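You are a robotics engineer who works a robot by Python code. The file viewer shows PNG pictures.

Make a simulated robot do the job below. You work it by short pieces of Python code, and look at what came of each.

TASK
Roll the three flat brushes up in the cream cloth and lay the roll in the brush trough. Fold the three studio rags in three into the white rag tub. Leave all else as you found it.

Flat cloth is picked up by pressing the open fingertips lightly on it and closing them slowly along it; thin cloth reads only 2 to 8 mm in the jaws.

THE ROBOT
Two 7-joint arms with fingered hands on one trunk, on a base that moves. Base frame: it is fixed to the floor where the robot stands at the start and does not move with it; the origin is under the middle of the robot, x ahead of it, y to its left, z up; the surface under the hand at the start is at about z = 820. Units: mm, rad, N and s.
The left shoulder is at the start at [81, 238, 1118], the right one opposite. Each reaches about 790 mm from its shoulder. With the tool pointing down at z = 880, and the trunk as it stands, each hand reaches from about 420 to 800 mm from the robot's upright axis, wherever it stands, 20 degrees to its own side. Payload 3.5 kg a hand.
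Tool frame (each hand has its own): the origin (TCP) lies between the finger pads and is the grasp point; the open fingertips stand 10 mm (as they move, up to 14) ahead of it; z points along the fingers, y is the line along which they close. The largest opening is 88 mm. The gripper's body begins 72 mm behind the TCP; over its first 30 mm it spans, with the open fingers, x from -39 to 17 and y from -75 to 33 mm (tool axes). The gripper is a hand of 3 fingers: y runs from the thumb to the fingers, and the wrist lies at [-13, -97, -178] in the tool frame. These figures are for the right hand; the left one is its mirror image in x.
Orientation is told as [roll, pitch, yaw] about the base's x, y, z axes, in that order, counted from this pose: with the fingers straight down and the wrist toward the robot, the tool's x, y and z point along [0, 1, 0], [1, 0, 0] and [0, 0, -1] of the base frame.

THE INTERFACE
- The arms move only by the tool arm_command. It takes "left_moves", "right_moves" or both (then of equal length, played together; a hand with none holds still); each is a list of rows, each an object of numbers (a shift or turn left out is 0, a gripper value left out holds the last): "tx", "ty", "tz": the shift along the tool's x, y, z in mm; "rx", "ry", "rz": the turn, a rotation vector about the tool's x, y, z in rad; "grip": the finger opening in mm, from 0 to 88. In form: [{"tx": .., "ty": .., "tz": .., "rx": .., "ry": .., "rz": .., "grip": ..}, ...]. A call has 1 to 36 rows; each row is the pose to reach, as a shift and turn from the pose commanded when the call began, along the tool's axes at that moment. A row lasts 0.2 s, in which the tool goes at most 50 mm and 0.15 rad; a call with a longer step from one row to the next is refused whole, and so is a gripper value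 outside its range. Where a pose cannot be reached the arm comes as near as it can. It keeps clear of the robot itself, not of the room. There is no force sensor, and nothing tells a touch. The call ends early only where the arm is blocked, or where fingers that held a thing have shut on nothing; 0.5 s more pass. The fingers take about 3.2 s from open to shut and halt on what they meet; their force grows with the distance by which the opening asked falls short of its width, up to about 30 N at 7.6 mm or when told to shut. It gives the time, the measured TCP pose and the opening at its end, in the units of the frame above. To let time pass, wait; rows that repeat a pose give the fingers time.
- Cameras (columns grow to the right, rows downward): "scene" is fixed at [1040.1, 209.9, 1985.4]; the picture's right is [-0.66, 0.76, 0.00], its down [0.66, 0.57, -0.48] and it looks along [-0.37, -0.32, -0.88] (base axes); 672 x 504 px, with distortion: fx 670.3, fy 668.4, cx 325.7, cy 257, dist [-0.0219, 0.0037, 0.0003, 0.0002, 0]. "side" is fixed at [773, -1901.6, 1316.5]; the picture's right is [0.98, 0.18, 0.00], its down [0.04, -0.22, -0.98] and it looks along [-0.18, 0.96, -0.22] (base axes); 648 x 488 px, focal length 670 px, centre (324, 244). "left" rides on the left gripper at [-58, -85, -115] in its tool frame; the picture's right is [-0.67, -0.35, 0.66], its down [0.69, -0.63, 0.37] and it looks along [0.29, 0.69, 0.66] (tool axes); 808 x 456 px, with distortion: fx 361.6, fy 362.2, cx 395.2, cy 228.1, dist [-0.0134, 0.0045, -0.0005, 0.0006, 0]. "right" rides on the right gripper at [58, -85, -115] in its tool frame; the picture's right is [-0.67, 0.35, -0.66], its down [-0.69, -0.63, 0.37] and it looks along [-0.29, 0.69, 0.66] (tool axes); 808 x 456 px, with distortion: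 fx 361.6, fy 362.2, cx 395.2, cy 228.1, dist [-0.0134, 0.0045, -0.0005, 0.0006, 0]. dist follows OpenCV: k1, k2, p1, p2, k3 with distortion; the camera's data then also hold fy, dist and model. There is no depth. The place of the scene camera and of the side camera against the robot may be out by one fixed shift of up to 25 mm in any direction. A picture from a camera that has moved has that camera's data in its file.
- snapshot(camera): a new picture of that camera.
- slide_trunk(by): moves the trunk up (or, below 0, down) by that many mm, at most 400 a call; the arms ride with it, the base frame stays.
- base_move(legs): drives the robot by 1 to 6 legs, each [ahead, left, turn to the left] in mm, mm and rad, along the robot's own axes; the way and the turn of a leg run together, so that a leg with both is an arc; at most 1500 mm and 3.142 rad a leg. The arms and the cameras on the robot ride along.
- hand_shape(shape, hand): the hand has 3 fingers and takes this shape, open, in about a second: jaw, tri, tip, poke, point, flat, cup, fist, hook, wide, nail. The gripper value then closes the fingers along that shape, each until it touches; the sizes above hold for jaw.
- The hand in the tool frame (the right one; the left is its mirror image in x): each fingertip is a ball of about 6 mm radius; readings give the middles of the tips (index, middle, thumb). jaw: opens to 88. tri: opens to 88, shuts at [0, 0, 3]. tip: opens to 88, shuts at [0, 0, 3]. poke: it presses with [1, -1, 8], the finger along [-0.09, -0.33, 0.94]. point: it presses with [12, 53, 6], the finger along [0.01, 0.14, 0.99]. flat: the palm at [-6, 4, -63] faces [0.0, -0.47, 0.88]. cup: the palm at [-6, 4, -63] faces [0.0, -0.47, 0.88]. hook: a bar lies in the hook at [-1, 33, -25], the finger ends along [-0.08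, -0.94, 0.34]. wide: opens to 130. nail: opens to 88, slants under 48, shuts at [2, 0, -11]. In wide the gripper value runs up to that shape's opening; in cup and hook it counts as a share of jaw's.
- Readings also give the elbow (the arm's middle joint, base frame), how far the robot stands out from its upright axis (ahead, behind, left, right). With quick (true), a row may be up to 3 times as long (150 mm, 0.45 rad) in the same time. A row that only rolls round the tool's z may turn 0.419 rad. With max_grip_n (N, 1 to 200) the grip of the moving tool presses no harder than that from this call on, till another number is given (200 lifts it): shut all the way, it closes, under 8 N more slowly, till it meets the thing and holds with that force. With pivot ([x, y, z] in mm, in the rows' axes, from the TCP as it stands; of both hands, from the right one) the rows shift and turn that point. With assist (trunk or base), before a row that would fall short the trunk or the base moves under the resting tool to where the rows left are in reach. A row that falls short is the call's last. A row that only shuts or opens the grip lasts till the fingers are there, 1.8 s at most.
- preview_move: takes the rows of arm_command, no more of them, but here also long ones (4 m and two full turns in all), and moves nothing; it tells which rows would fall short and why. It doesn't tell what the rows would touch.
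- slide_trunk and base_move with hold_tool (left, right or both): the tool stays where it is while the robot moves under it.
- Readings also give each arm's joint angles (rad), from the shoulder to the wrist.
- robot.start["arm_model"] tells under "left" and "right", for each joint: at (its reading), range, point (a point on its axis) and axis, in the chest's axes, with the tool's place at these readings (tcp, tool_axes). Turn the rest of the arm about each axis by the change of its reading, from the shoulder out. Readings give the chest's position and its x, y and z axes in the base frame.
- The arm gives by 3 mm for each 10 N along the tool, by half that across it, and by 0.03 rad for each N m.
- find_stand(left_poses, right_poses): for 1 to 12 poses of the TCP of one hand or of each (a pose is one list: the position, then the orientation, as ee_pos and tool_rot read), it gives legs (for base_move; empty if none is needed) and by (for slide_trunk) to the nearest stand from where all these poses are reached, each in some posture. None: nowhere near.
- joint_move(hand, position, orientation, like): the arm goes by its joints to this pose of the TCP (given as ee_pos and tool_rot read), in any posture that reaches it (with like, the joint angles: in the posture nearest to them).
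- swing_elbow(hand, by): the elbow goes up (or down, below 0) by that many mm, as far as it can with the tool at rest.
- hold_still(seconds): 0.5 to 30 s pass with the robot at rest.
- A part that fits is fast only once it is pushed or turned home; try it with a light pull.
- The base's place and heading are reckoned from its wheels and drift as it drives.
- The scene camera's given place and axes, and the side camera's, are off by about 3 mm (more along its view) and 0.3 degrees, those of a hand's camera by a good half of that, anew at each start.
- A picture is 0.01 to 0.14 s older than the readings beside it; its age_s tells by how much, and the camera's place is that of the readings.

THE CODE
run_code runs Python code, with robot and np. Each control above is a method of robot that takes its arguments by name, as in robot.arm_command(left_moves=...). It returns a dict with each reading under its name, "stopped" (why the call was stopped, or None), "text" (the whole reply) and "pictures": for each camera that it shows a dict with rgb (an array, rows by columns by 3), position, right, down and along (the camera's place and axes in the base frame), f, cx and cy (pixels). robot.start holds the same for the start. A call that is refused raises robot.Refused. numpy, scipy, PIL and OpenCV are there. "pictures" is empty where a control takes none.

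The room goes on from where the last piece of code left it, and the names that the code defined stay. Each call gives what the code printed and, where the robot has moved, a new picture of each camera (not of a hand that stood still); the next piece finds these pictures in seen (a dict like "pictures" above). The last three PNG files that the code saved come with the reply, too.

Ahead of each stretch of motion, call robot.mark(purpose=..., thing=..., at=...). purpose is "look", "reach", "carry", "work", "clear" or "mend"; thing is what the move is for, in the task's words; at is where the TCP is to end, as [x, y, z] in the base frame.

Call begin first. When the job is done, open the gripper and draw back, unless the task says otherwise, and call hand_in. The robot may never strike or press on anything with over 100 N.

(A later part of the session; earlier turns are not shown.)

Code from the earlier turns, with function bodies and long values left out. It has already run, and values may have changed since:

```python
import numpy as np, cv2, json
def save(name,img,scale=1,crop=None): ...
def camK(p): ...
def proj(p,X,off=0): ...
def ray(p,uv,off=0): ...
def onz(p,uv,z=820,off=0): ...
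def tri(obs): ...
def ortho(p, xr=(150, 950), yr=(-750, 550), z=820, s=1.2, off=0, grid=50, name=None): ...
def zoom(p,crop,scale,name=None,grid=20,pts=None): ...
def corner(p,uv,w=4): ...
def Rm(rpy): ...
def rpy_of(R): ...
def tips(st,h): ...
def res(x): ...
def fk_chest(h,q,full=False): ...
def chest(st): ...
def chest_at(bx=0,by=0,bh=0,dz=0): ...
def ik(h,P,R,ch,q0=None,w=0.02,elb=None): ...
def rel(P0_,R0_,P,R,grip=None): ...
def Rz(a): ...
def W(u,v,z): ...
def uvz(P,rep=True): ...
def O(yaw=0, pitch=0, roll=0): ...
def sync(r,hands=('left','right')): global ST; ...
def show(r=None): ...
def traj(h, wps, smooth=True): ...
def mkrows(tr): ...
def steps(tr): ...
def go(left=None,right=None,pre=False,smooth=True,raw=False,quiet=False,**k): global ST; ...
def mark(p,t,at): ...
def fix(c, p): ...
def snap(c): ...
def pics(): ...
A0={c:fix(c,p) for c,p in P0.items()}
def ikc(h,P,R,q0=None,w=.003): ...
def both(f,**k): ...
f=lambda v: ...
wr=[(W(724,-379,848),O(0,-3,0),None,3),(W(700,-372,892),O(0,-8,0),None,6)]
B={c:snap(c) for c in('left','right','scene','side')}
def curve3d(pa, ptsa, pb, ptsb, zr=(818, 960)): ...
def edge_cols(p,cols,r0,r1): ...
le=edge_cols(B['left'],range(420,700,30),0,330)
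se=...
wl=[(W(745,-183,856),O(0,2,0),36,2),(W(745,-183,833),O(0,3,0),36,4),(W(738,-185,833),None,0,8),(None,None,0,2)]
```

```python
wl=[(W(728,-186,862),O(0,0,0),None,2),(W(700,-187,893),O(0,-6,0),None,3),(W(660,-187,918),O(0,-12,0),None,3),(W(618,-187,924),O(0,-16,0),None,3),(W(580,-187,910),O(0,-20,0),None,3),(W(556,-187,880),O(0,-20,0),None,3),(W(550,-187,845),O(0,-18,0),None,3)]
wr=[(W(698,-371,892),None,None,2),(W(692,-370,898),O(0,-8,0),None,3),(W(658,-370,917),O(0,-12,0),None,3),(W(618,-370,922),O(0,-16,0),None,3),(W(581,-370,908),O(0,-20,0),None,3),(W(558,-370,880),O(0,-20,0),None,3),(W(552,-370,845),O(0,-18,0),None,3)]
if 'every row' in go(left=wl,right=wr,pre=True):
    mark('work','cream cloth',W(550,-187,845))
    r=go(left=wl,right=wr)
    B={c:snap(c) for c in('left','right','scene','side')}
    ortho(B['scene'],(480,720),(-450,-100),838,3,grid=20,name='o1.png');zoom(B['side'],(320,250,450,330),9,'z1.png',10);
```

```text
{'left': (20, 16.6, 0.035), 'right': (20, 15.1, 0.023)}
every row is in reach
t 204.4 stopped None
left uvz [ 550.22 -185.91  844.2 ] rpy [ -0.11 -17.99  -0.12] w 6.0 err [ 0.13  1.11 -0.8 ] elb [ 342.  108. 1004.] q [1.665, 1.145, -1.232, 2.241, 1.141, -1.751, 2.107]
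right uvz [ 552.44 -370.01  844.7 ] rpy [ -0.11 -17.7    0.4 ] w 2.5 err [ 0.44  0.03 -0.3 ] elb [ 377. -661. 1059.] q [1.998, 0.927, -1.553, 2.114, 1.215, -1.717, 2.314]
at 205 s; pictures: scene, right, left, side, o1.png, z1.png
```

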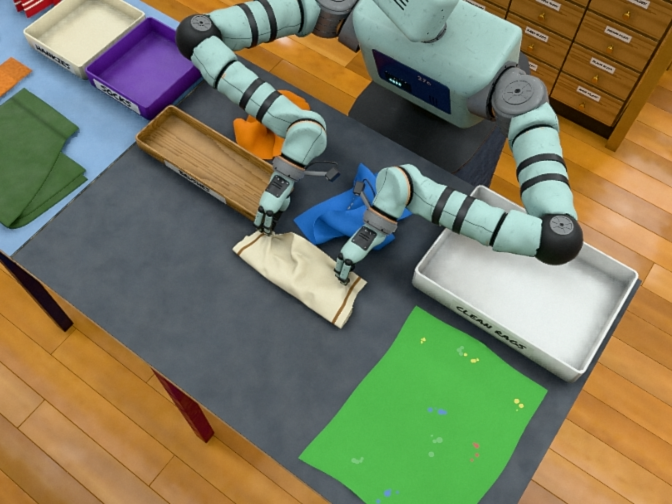

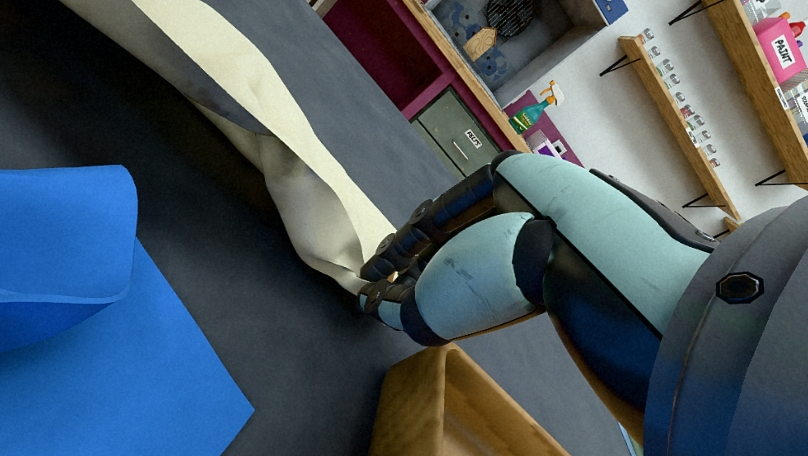

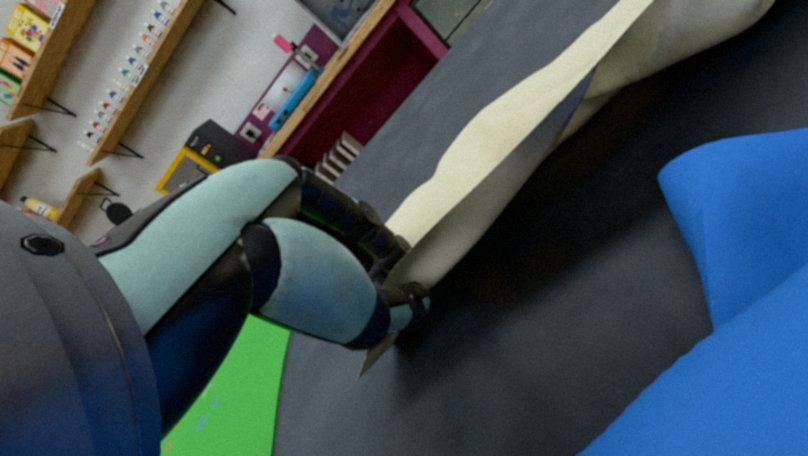

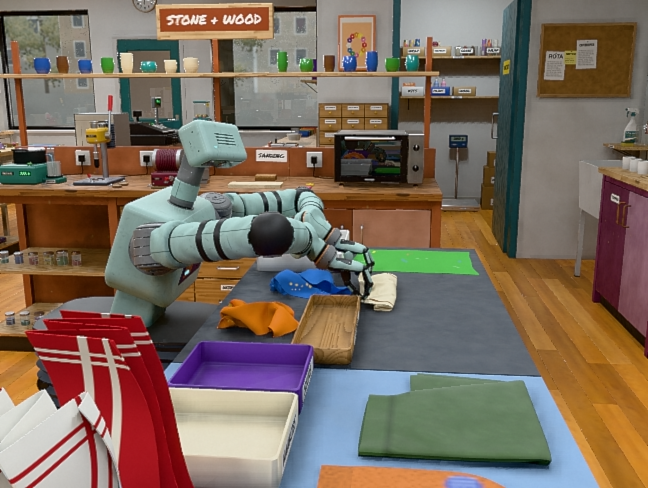

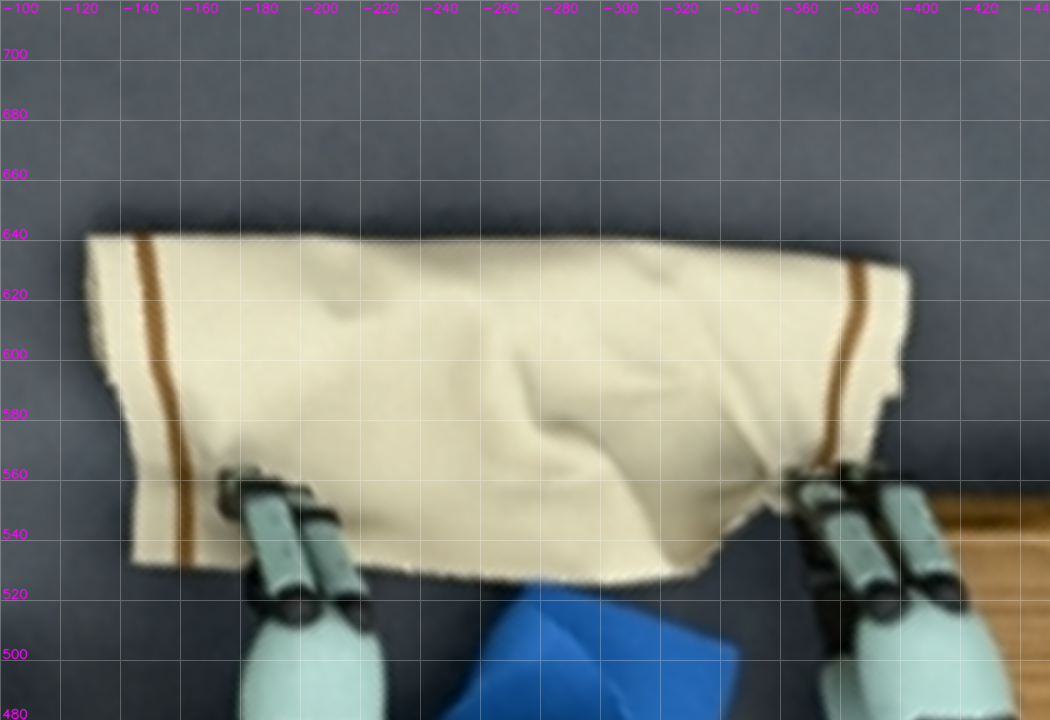

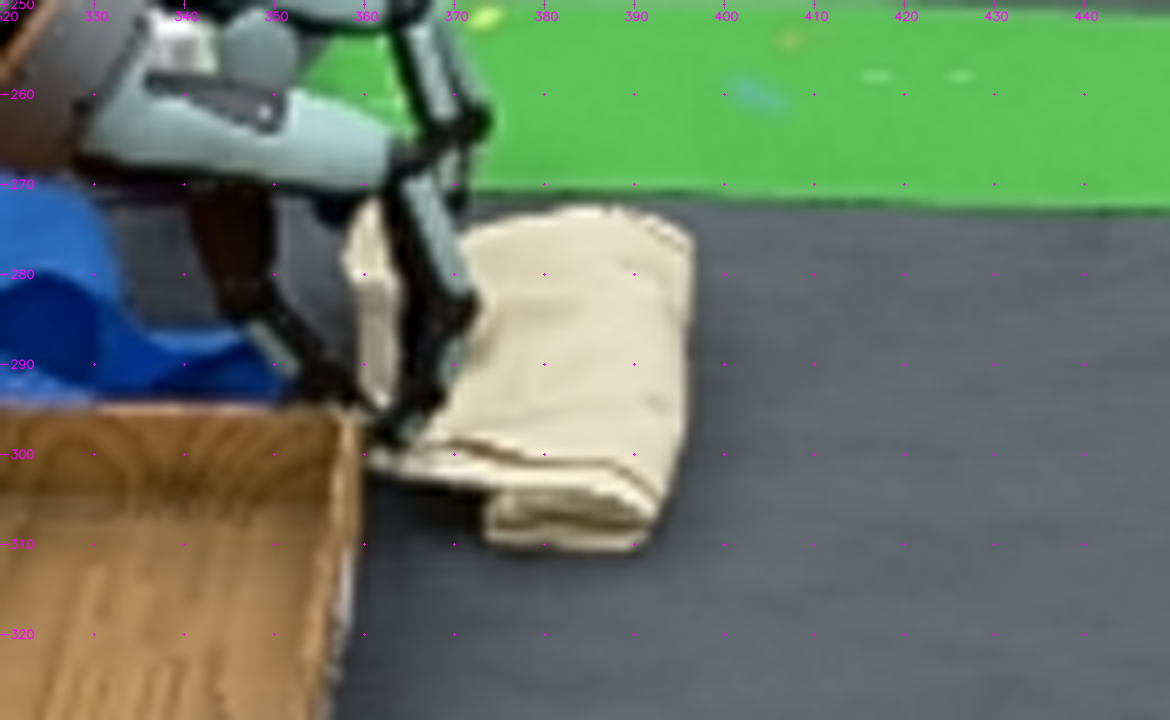

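```python
wl=[(W(548,-186,834),O(0,-14,0),None,2),(None,None,24,4),(W(545,-188,868),O(0,-10,-3),40,3),(W(606,-215,872),O(0,-3,-13),76,6)]
wr=[(W(550,-371,834),O(0,-14,0),None,2),(None,None,24,4),(W(548,-368,868),O(0,-10,3),40,3),(W(605,-321,872),O(0,-3,13),76,6)]
if 'every row' in go(left=wl,right=wr,pre=True):
    mark('reach','brush roll',W(606,-215,872))
    r=go(left=wl,right=wr)
    B={c:snap(c) for c in('left','right','scene','side')}
    ortho(B['scene'],(480,720),(-450,-100),838,3,grid=20,name='o1.png');zoom(B['side'],(320,250,450,330),9,'z1.png',10);
```

```text
{'left': (15, 18.1, 0.035), 'right': (15, 19.5, 0.035)}
every row is in reach
t 209.3 stopped None
left uvz [ 606.88 -214.35  871.7 ] rpy [-13.12  -2.92  -0.  ] w 76.6 err [ 0.82  0.72 -0.3 ] elb [ 357.   88. 1013.] q [1.731, 1.075, -1.119, 1.843, 1.471, -1.435, 1.731]
right uvz [ 604.73 -321.03  871.5 ] rpy [12.72 -2.92  0.23] w 77.0 err [-0.27 -0.05 -0.5 ] elb [ 386. -639. 1056.] q [1.997, 0.85, -1.403, 1.714, 1.471, -1.365, 1.908]
at 209 s; pictures: scene, right, left, side, o1.png, z1.png
```

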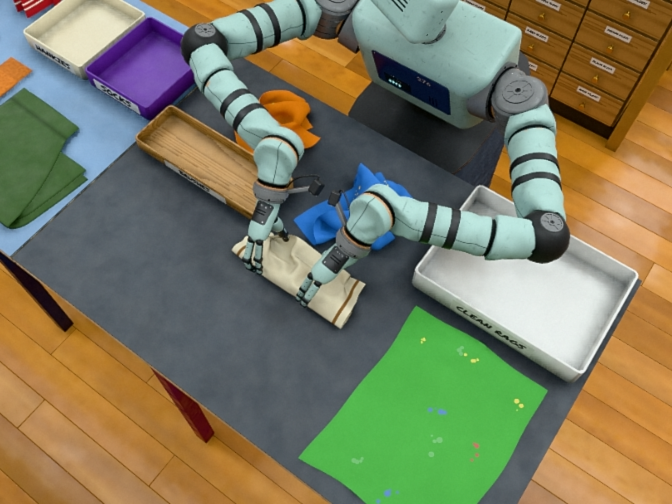

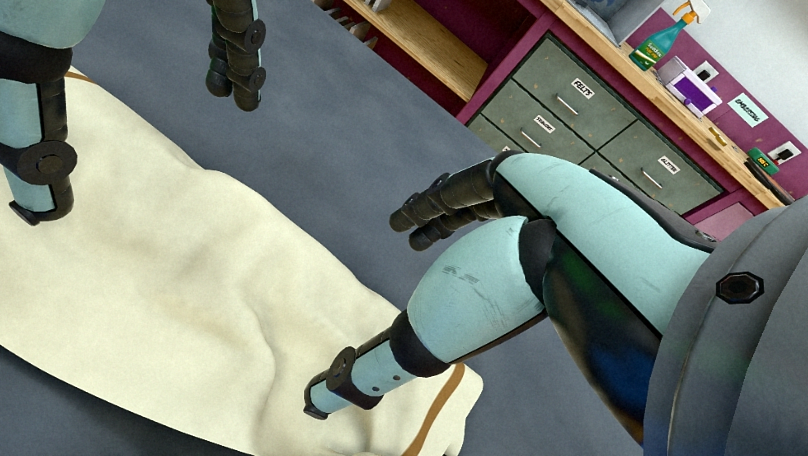

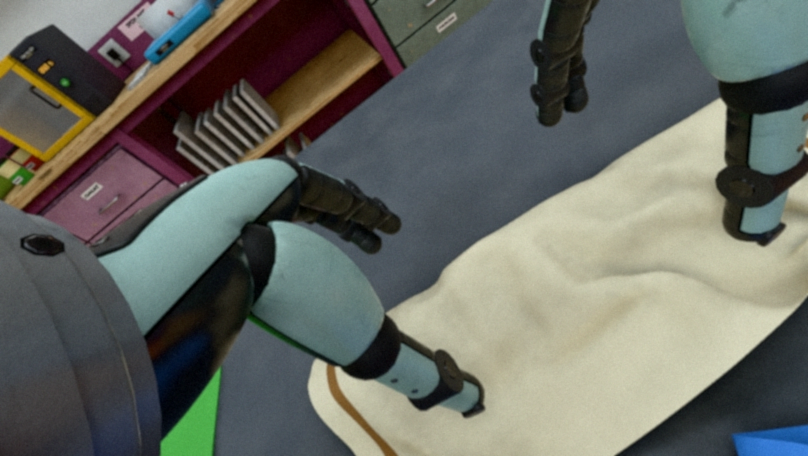

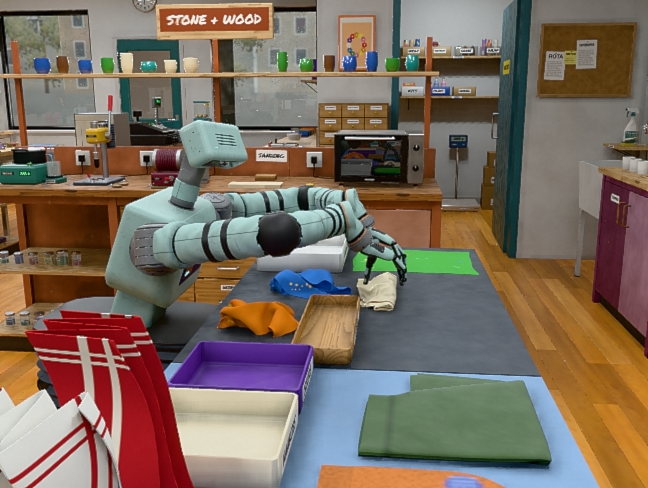

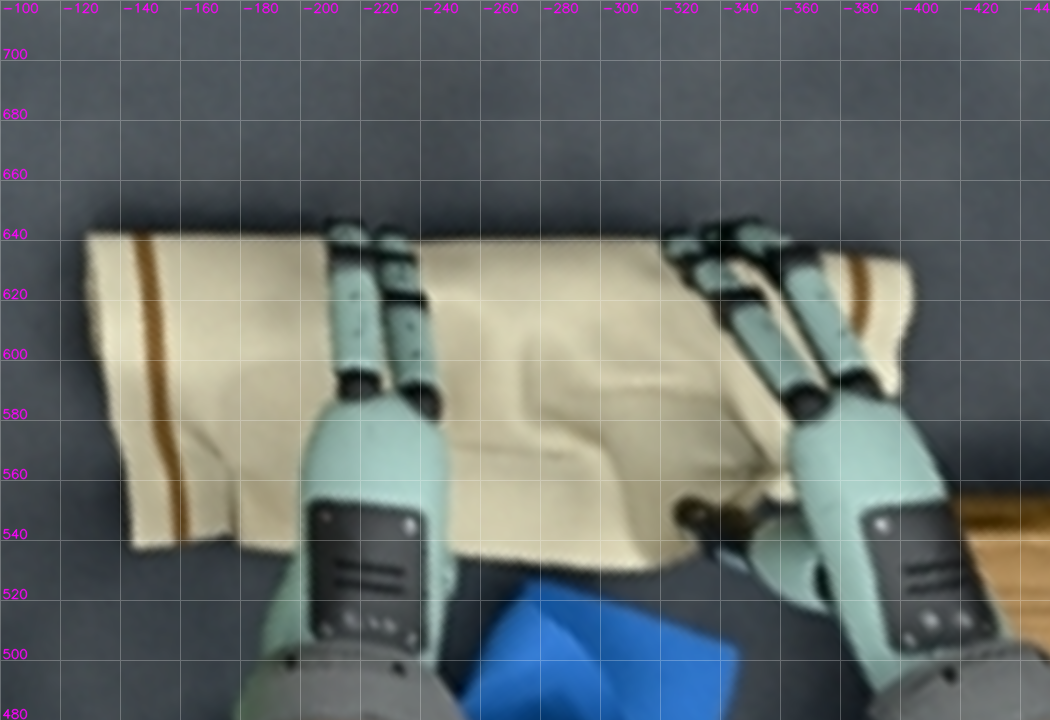

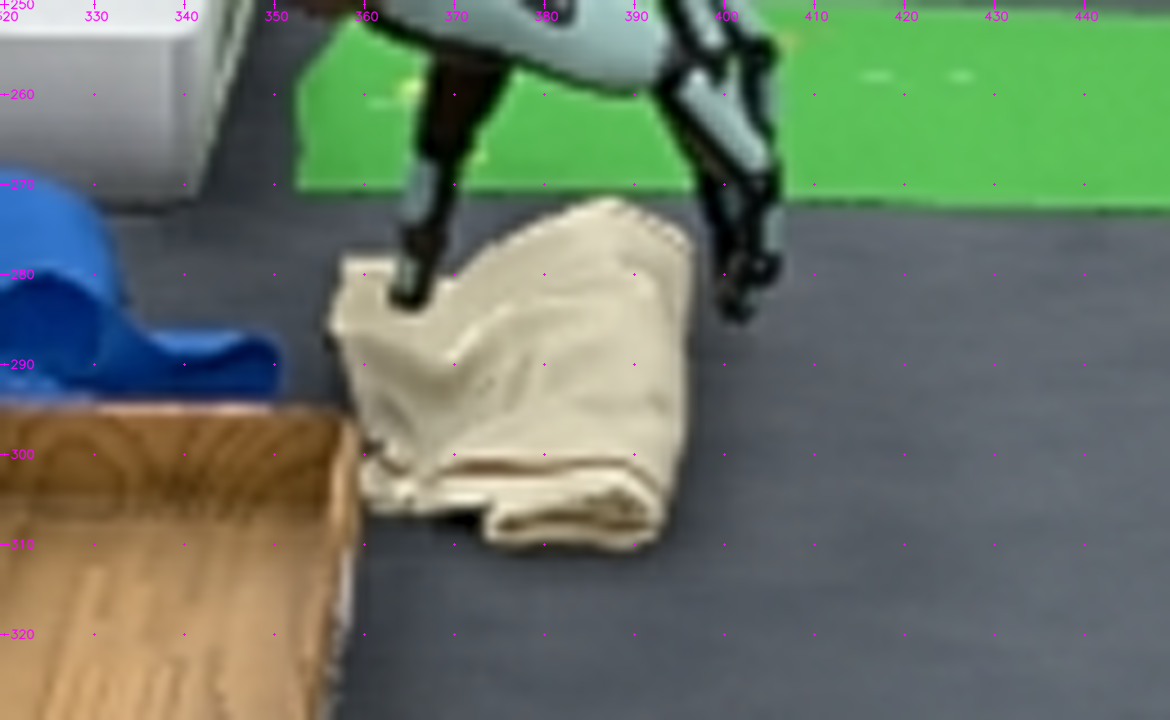

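```python
wl=[(W(608,-216,848),O(0,-2,-13),78,2),(W(608,-216,832),None,78,3),(W(607,-216,831.5),None,46,7),(W(605,-216,831.5),None,25,5),(None,None,25,2)]
wr=[(W(608,-321,848),O(0,-2,13),78,2),(W(608,-321,832),None,78,3),(W(607,-321,831.5),None,46,7),(W(605,-321,831.5),None,25,5),(None,None,25,2)]
mark('reach','brush roll',W(605,-216,831.5))
r=go(left=wl,right=wr,max_grip_n=4);print(r['left_fingertips'],r['right_fingertips'])
B={c:snap(c) for c in('left','right','scene','side')}
ortho(B['scene'],(480,720),(-450,-100),838,3,grid=20,name='o1.png');zoom(B['side'],(320,250,450,330),9,'z1.png',10);
```

```text
t 215.8 stopped None
left uvz [ 605.7  -215.25  831.4 ] rpy [-13.01  -2.12  -0.  ] w 40.5 err [ 0.64  0.8  -0.1 ] elb [358.  88. 992.] q [1.655, 1.049, -1.138, 1.843, 1.377, -1.386, 1.74]
right uvz [ 605.71 -321.31  831.4 ] rpy [13.12 -2.12  0.11] w 38.6 err [ 0.73 -0.25 -0.1 ] elb [ 390. -639. 1032.] q [1.92, 0.826, -1.419, 1.707, 1.381, -1.316, 1.922]
[[-4.5, 26.6, 3.1], [9.2, 25.8, 3.3], [-0.4, -27.0, 2.0]] [[4.8, 25.5, 3.0], [-9.1, 26.3, 3.6], [0.1, -24.6, 1.8]]
at 217 s; pictures: scene, right, left, side, o1.png, z1.png
```

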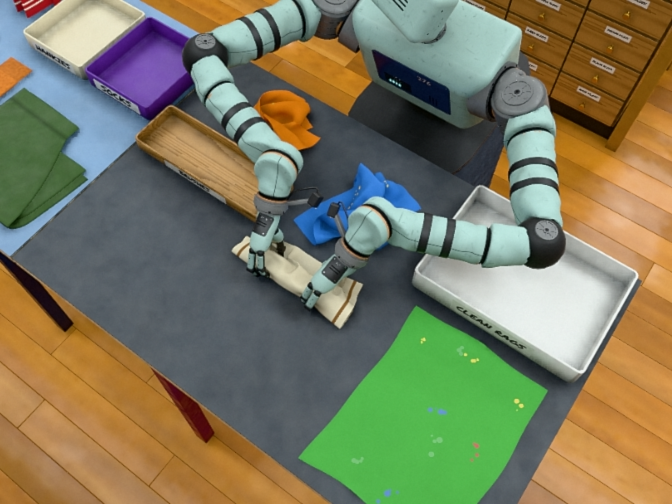

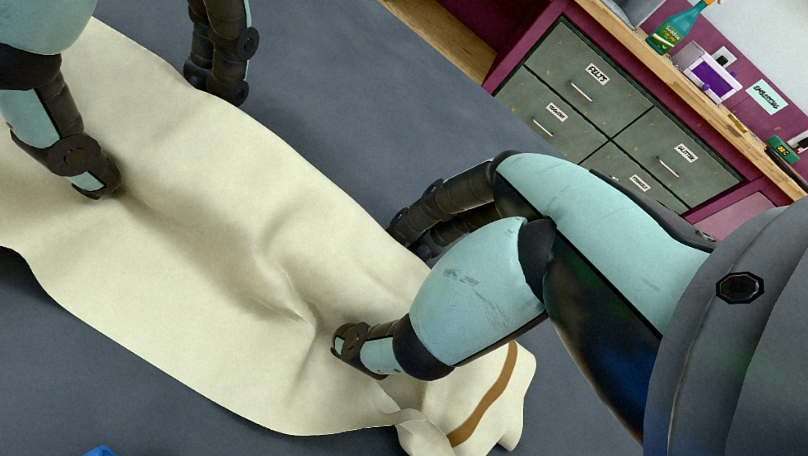

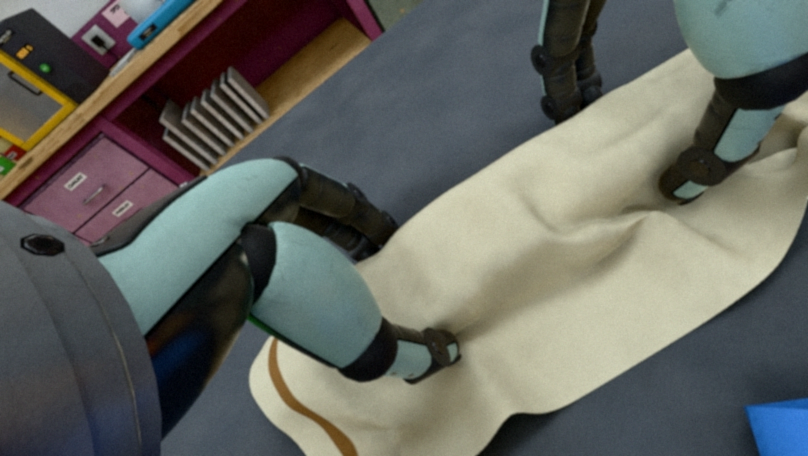

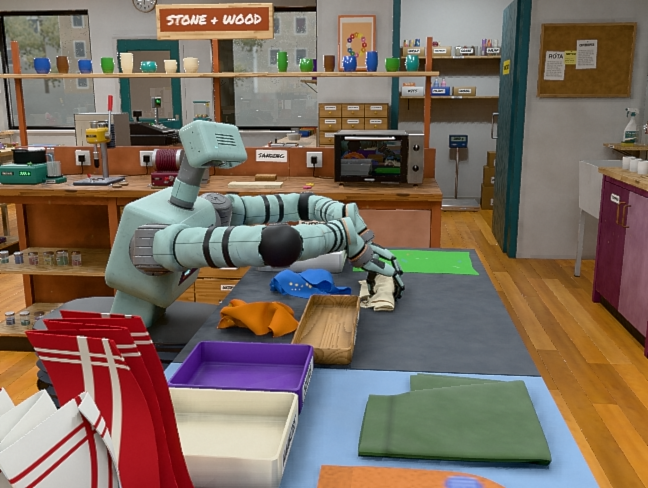

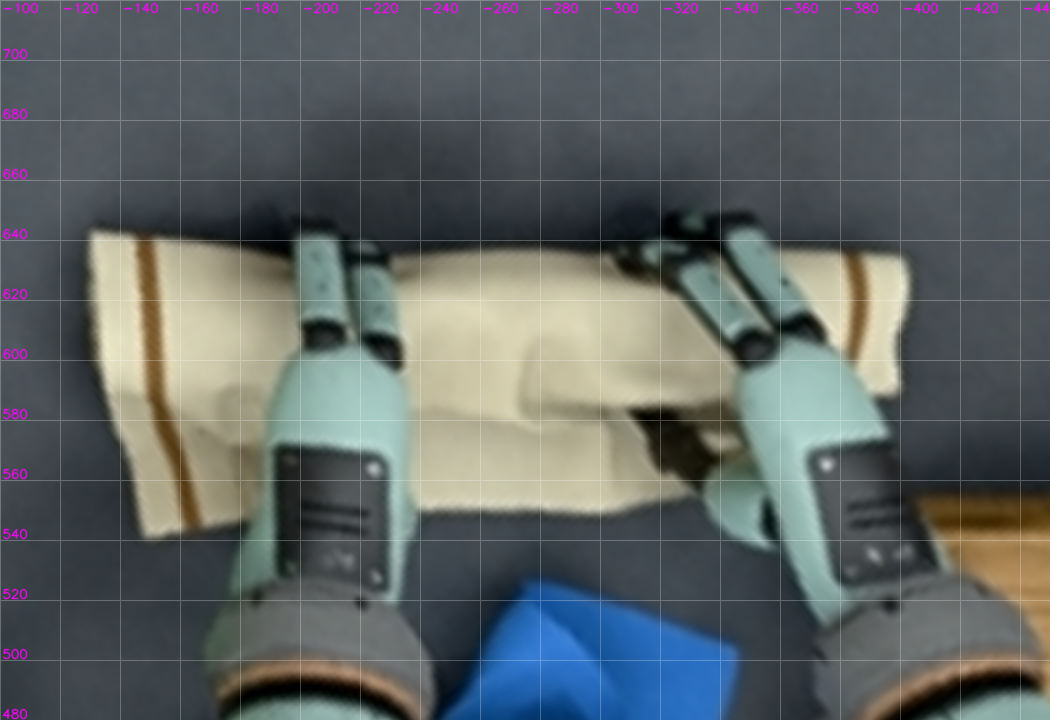

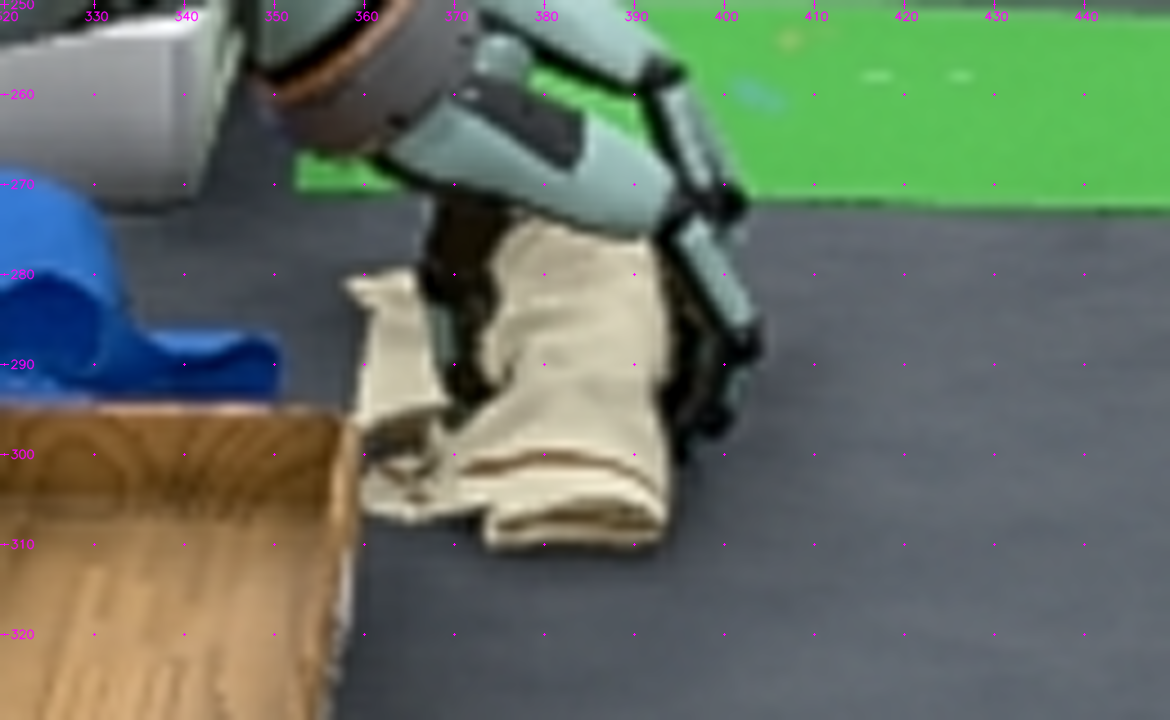

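```python
wl=[(W(606,-216,850),O(0,-4,-13),None,3),(W(615,-235,885),O(0,-20,-13),None,5)]
wr=[(W(606,-321,850),O(0,-4,13),None,3),(W(615,-340,885),O(0,-20,13),None,5)]
mark('carry','brush roll',W(615,-235,885))
r=go(left=wl,right=wr)
B={c:snap(c) for c in('scene','side')}
ortho(B['scene'],(480,720),(-480,-100),885,3,grid=20,name='o1.png');zoom(B['side'],(320,240,450,330),9,'z1.png',10);
```

```text
t 219.3 stopped None
left uvz [ 616.23 -234.78  884.4 ] rpy [-13.12 -20.11  -0.  ] w 39.8 err [ 1.21  0.32 -0.6 ] elb [359.  86. 994.] q [1.655, 1.04, -1.101, 1.976, 1.054, -1.429, 1.904]
right uvz [ 615.07 -340.44  884.7 ] rpy [ 13.12 -19.88   0.11] w 37.5 err [ 0.11 -0.44 -0.3 ] elb [ 376. -666. 1046.] q [1.932, 0.932, -1.412, 1.899, 1.066, -1.367, 2.093]
at 220 s; pictures: scene, right, left, side, o1.png, z1.png
```

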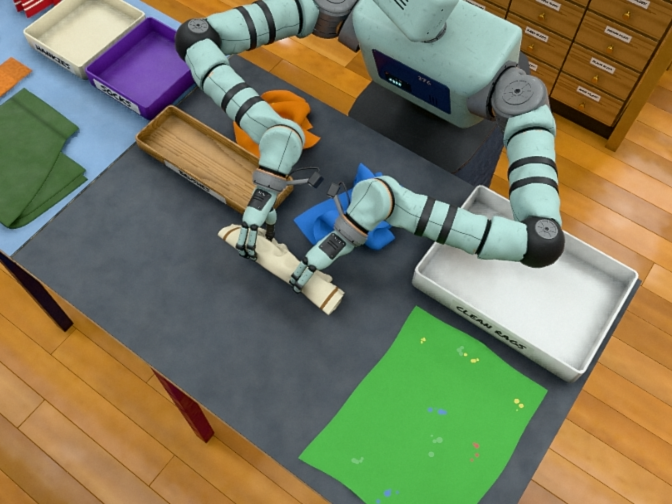

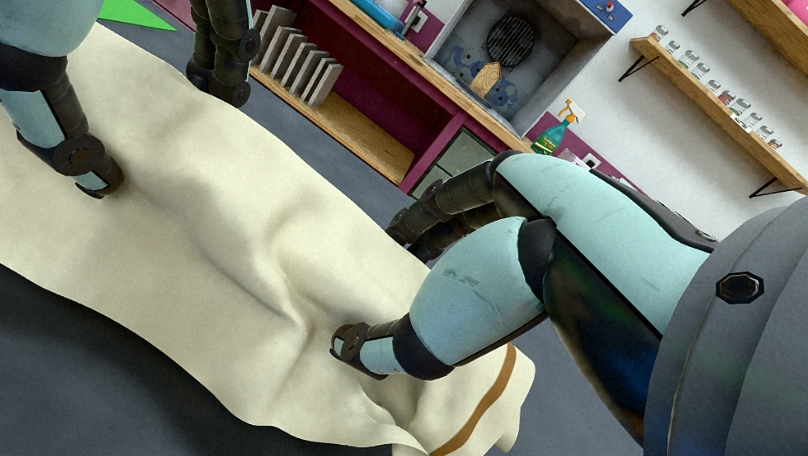

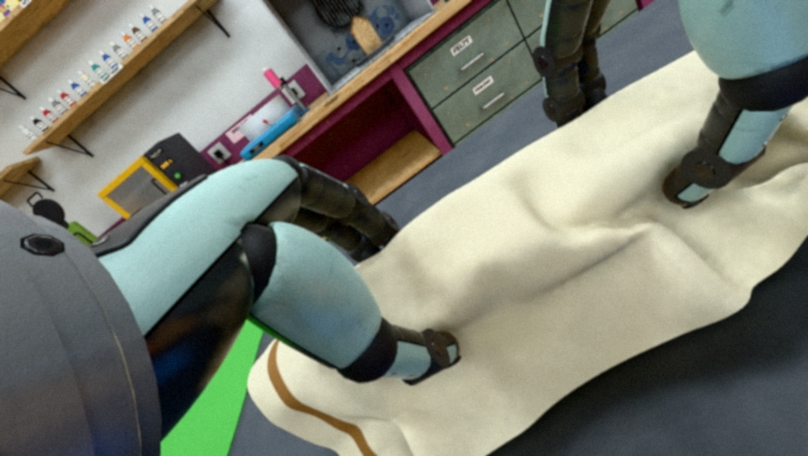

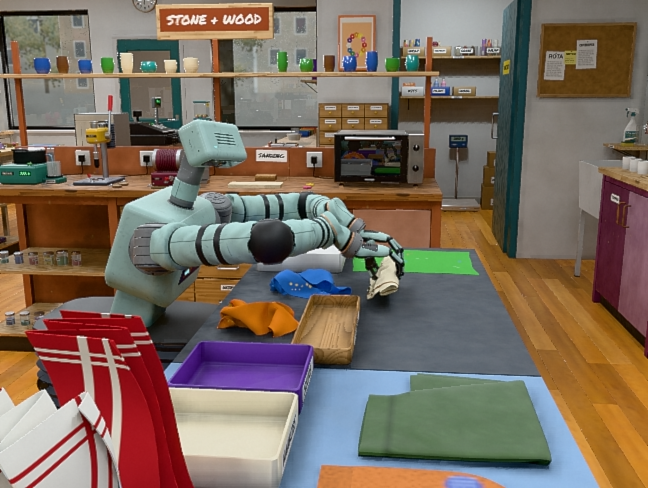

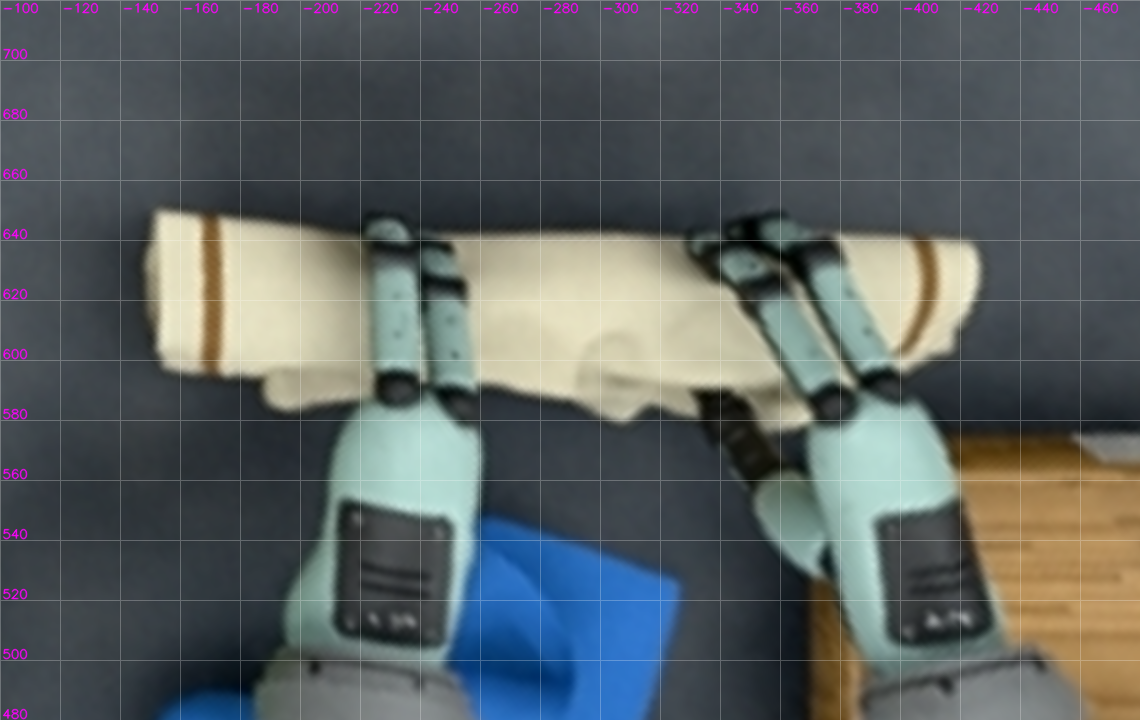

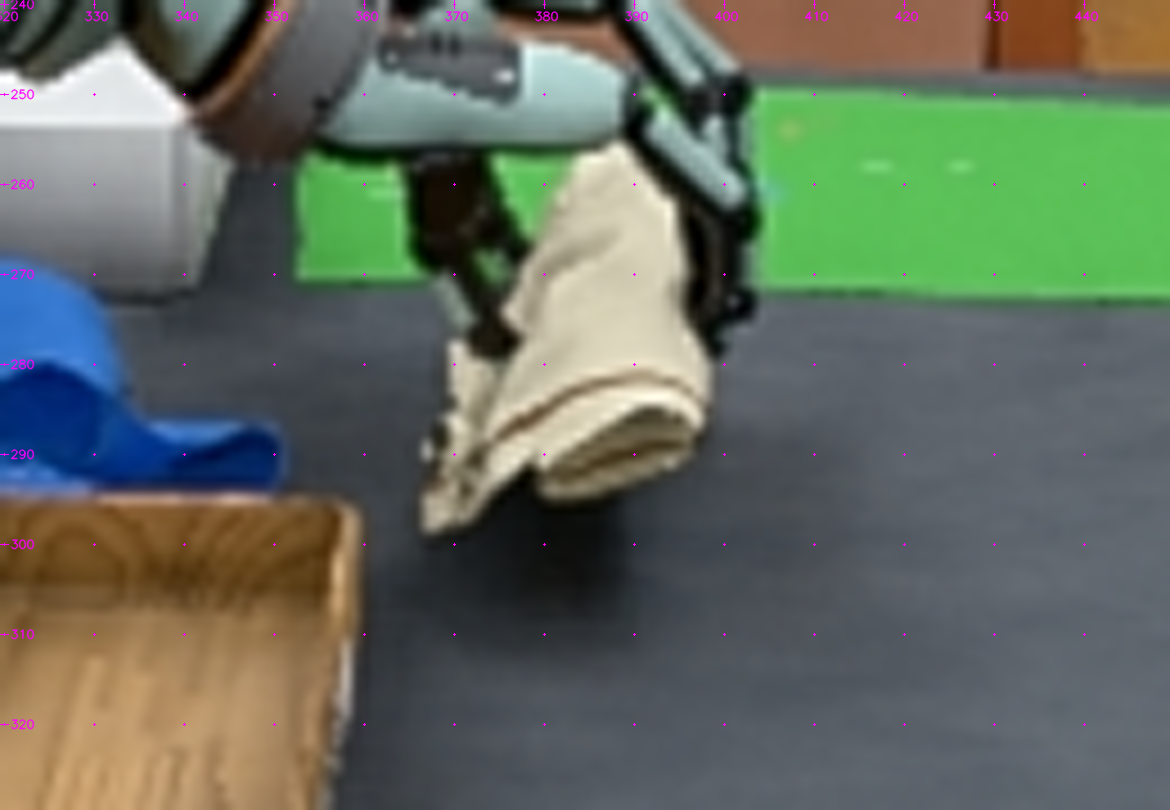

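```python
def pair(u,vc,z,p,n): return (W(u,vc+52.5,z),O(0,p,-13),None,n),(W(u,vc-52.5,z),O(0,p,13),None,n)
seq=[pair(615,-430,890,-24,5),pair(605,-565,884,-28,5),pair(560,-571,880,-28,4),pair(515,-571,879,-26,4),pair(503,-571,860,-20,3),pair(490,-571,841,-8,4)]
wl=[a for a,b in seq];wr=[b for a,b in seq]
go(left=wl,right=wr,pre=True)
print(ikc('left',*wl[3][:2]),ikc('right',*wr[3][:2]))
ortho(A0['scene'],(400,580),(-780,-370),854,3,grid=20,name='o1.png');
```

```text
{'left': (25, 34.4, 0.052), 'right': (25, 34.4, 0.052)}
every row is in reach
(array([ 1.94,  0.16, -1.28,  1.56,  1.05, -1.96,  2.44]), 0.0, array([ 392., -181.,  988.])) (array([ 1.75,  1.97, -1.59,  2.35,  0.57, -0.58,  1.82]), 0.0, array([ 132., -835., 1081.]))
at 224 s; pictures: scene, side, o1.png
```

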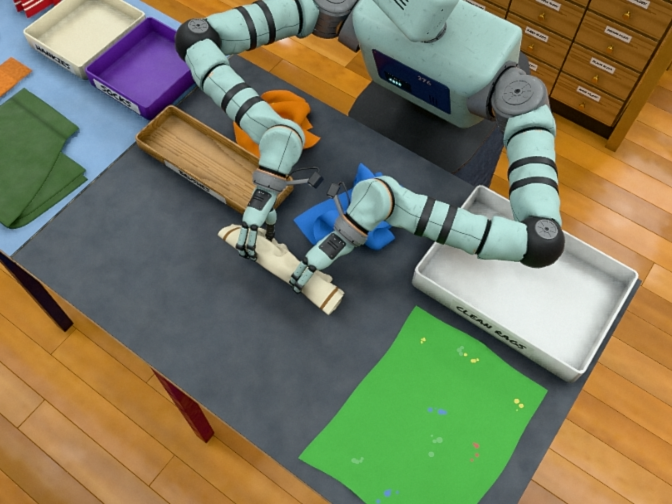

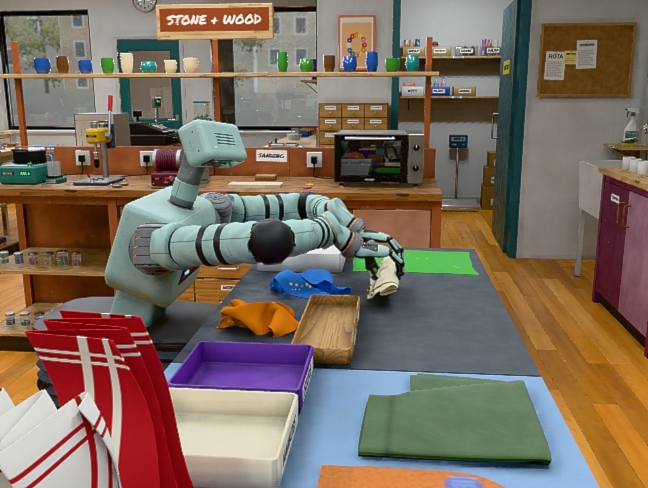

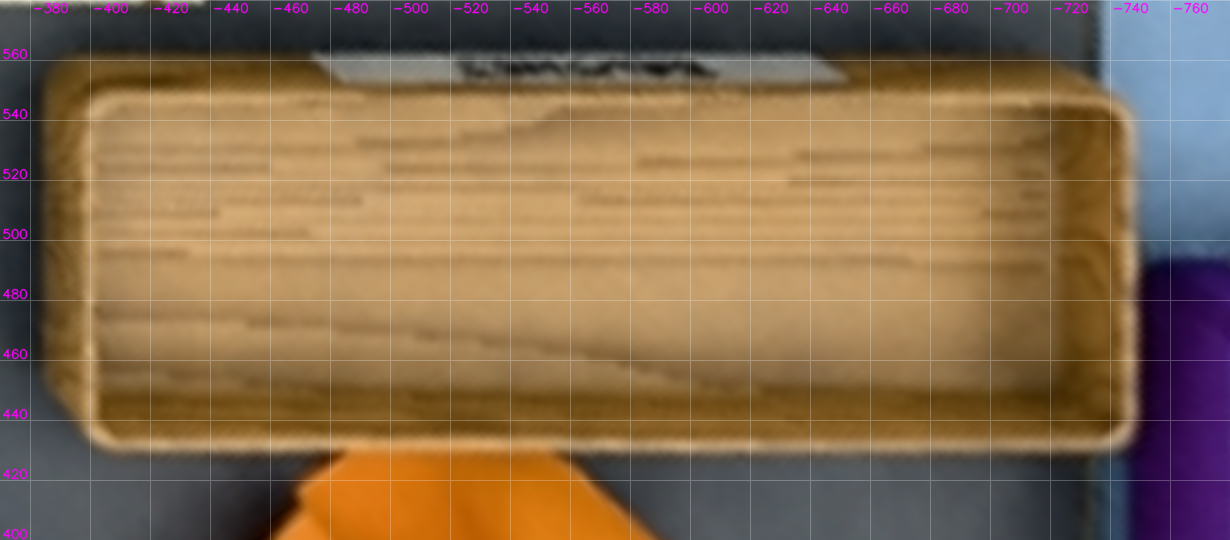

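```python
seq=[pair(615,-430,890,-24,5),pair(605,-567,884,-28,5),pair(572,-573,880,-28,3),pair(540,-573,880,-28,3)]
mark('carry','brush roll',W(490,-520,842))
r=go(left=[a for a,b in seq],right=[b for a,b in seq])
B={c:snap(c) for c in('scene','side')}
zoom(B['side'],(290,260,420,370),9,'z1.png',10);
```

```text
t 228.6 stopped None
left uvz [ 541.12 -519.89  880.2 ] rpy [-13.12 -27.9   -0.12] w 39.8 err [1.07 0.7  0.2 ] elb [ 390. -179.  969.] q [1.876, 0.152, -1.216, 1.51, 0.923, -1.911, 2.323]
right uvz [ 540.63 -625.9   879.  ] rpy [ 12.89 -27.9    0.28] w 37.5 err [ 0.66 -0.35 -1.  ] elb [ 148. -835. 1075.] q [1.555, 1.916, -1.372, 2.279, 0.548, -0.572, 1.843]
at 229 s; pictures: scene, right, left, side, z1.png
```

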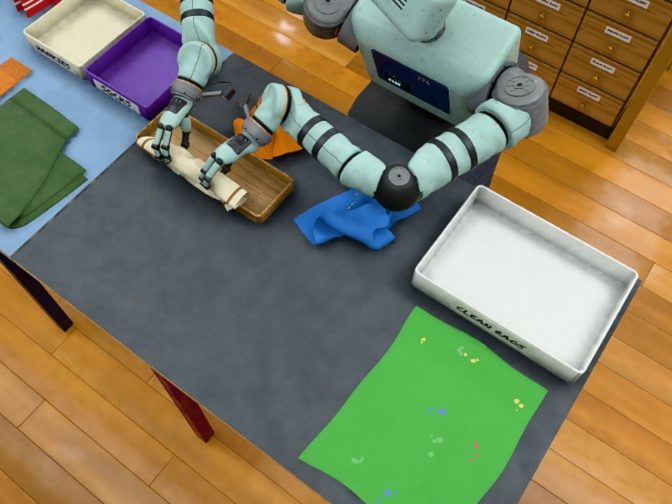

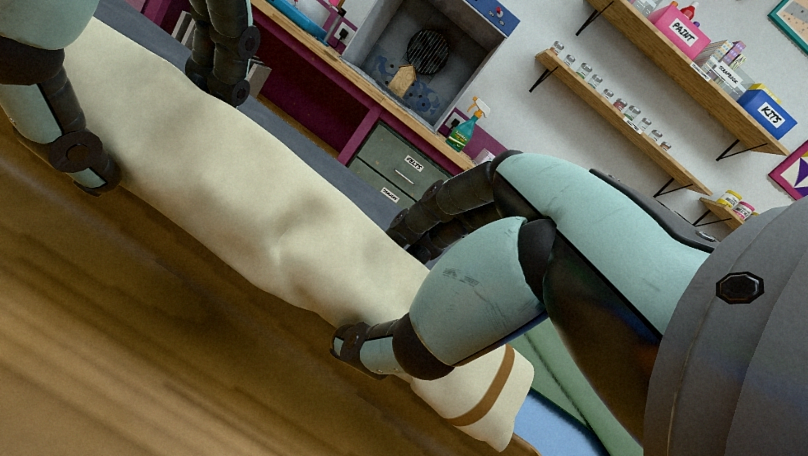

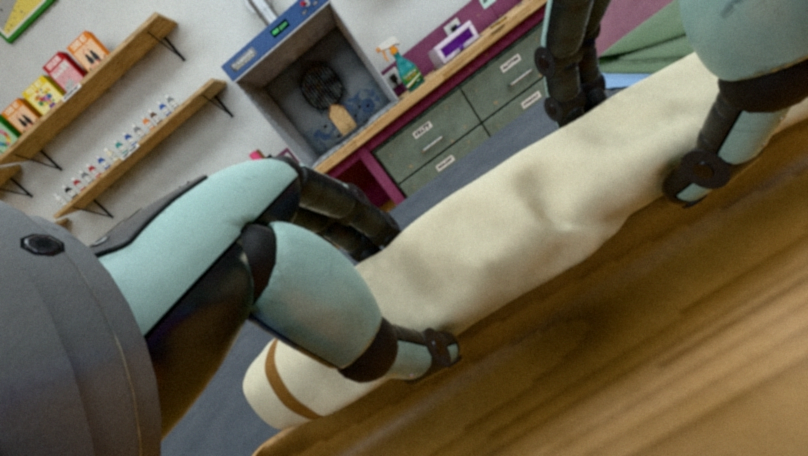

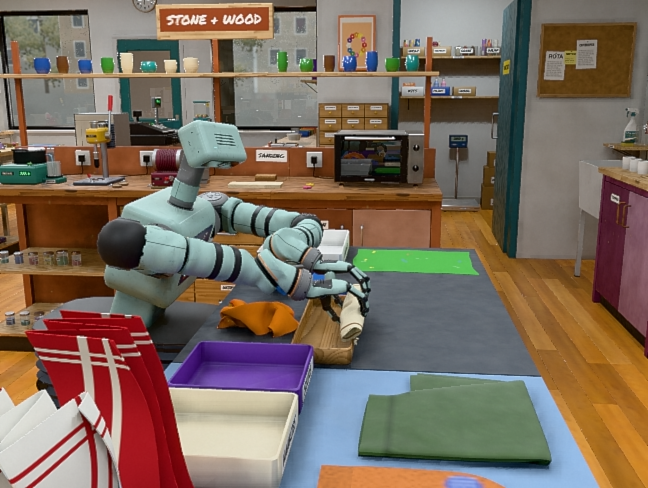

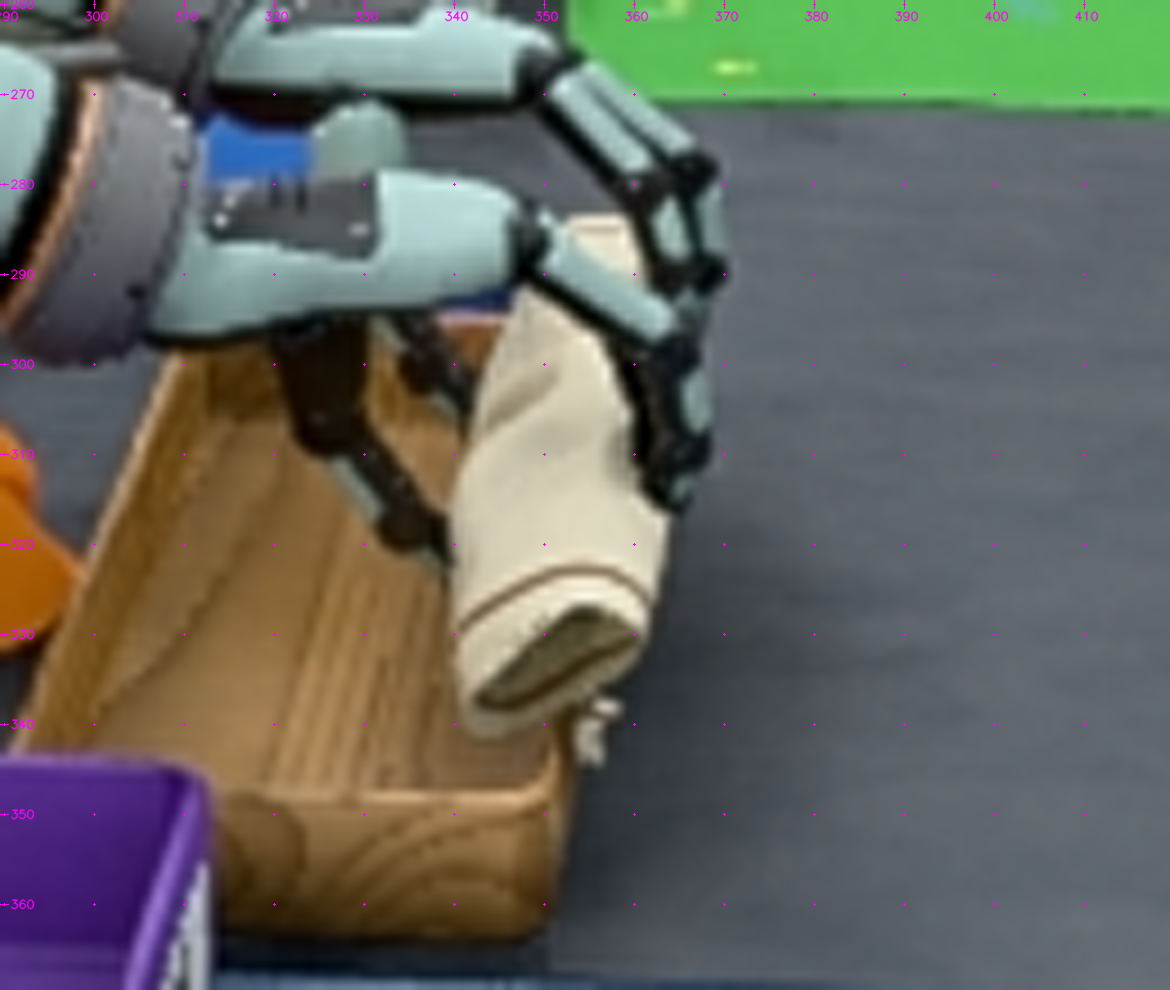

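```python
seq=[pair(516,-573,874,-26,2),pair(503,-573,858,-20,3),pair(488,-573,841,-8,4)]
mark('carry','brush roll',W(488,-520,841))
wl=[a for a,b in seq];wr=[b for a,b in seq]
if 'every row' in go(left=wl,right=wr,pre=True):
    r=go(left=wl,right=wr)
    B={c:snap(c) for c in('scene','side')}
    zoom(B['side'],(280,270,400,375),9,'z1.png',10);ortho(B['scene'],(400,600),(-780,-370),840,3,grid=20,name='o1.png');
```

```text
{'left': (9, 14.4, 0.052), 'right': (9, 14.4, 0.052)}
every row is in reach
t 232.0 stopped None
left uvz [ 489.07 -519.62  841.4 ] rpy [-12.89  -8.08  -0.  ] w 39.8 err [0.99 0.96 0.4 ] elb [ 385. -184.  947.] q [1.796, 0.106, -1.098, 1.525, 1.23, -2.035, 2.358]
right uvz [ 489.02 -626.38  841.  ] rpy [12.89 -8.02  0.11] w 37.5 err [ 1.09 -0.79 -0.  ] elb [ 139. -835. 1080.] q [1.548, 1.946, -1.332, 2.3, 1.283, -0.702, 1.351]
at 232 s; pictures: scene, right, left, side, z1.png, o1.png
```

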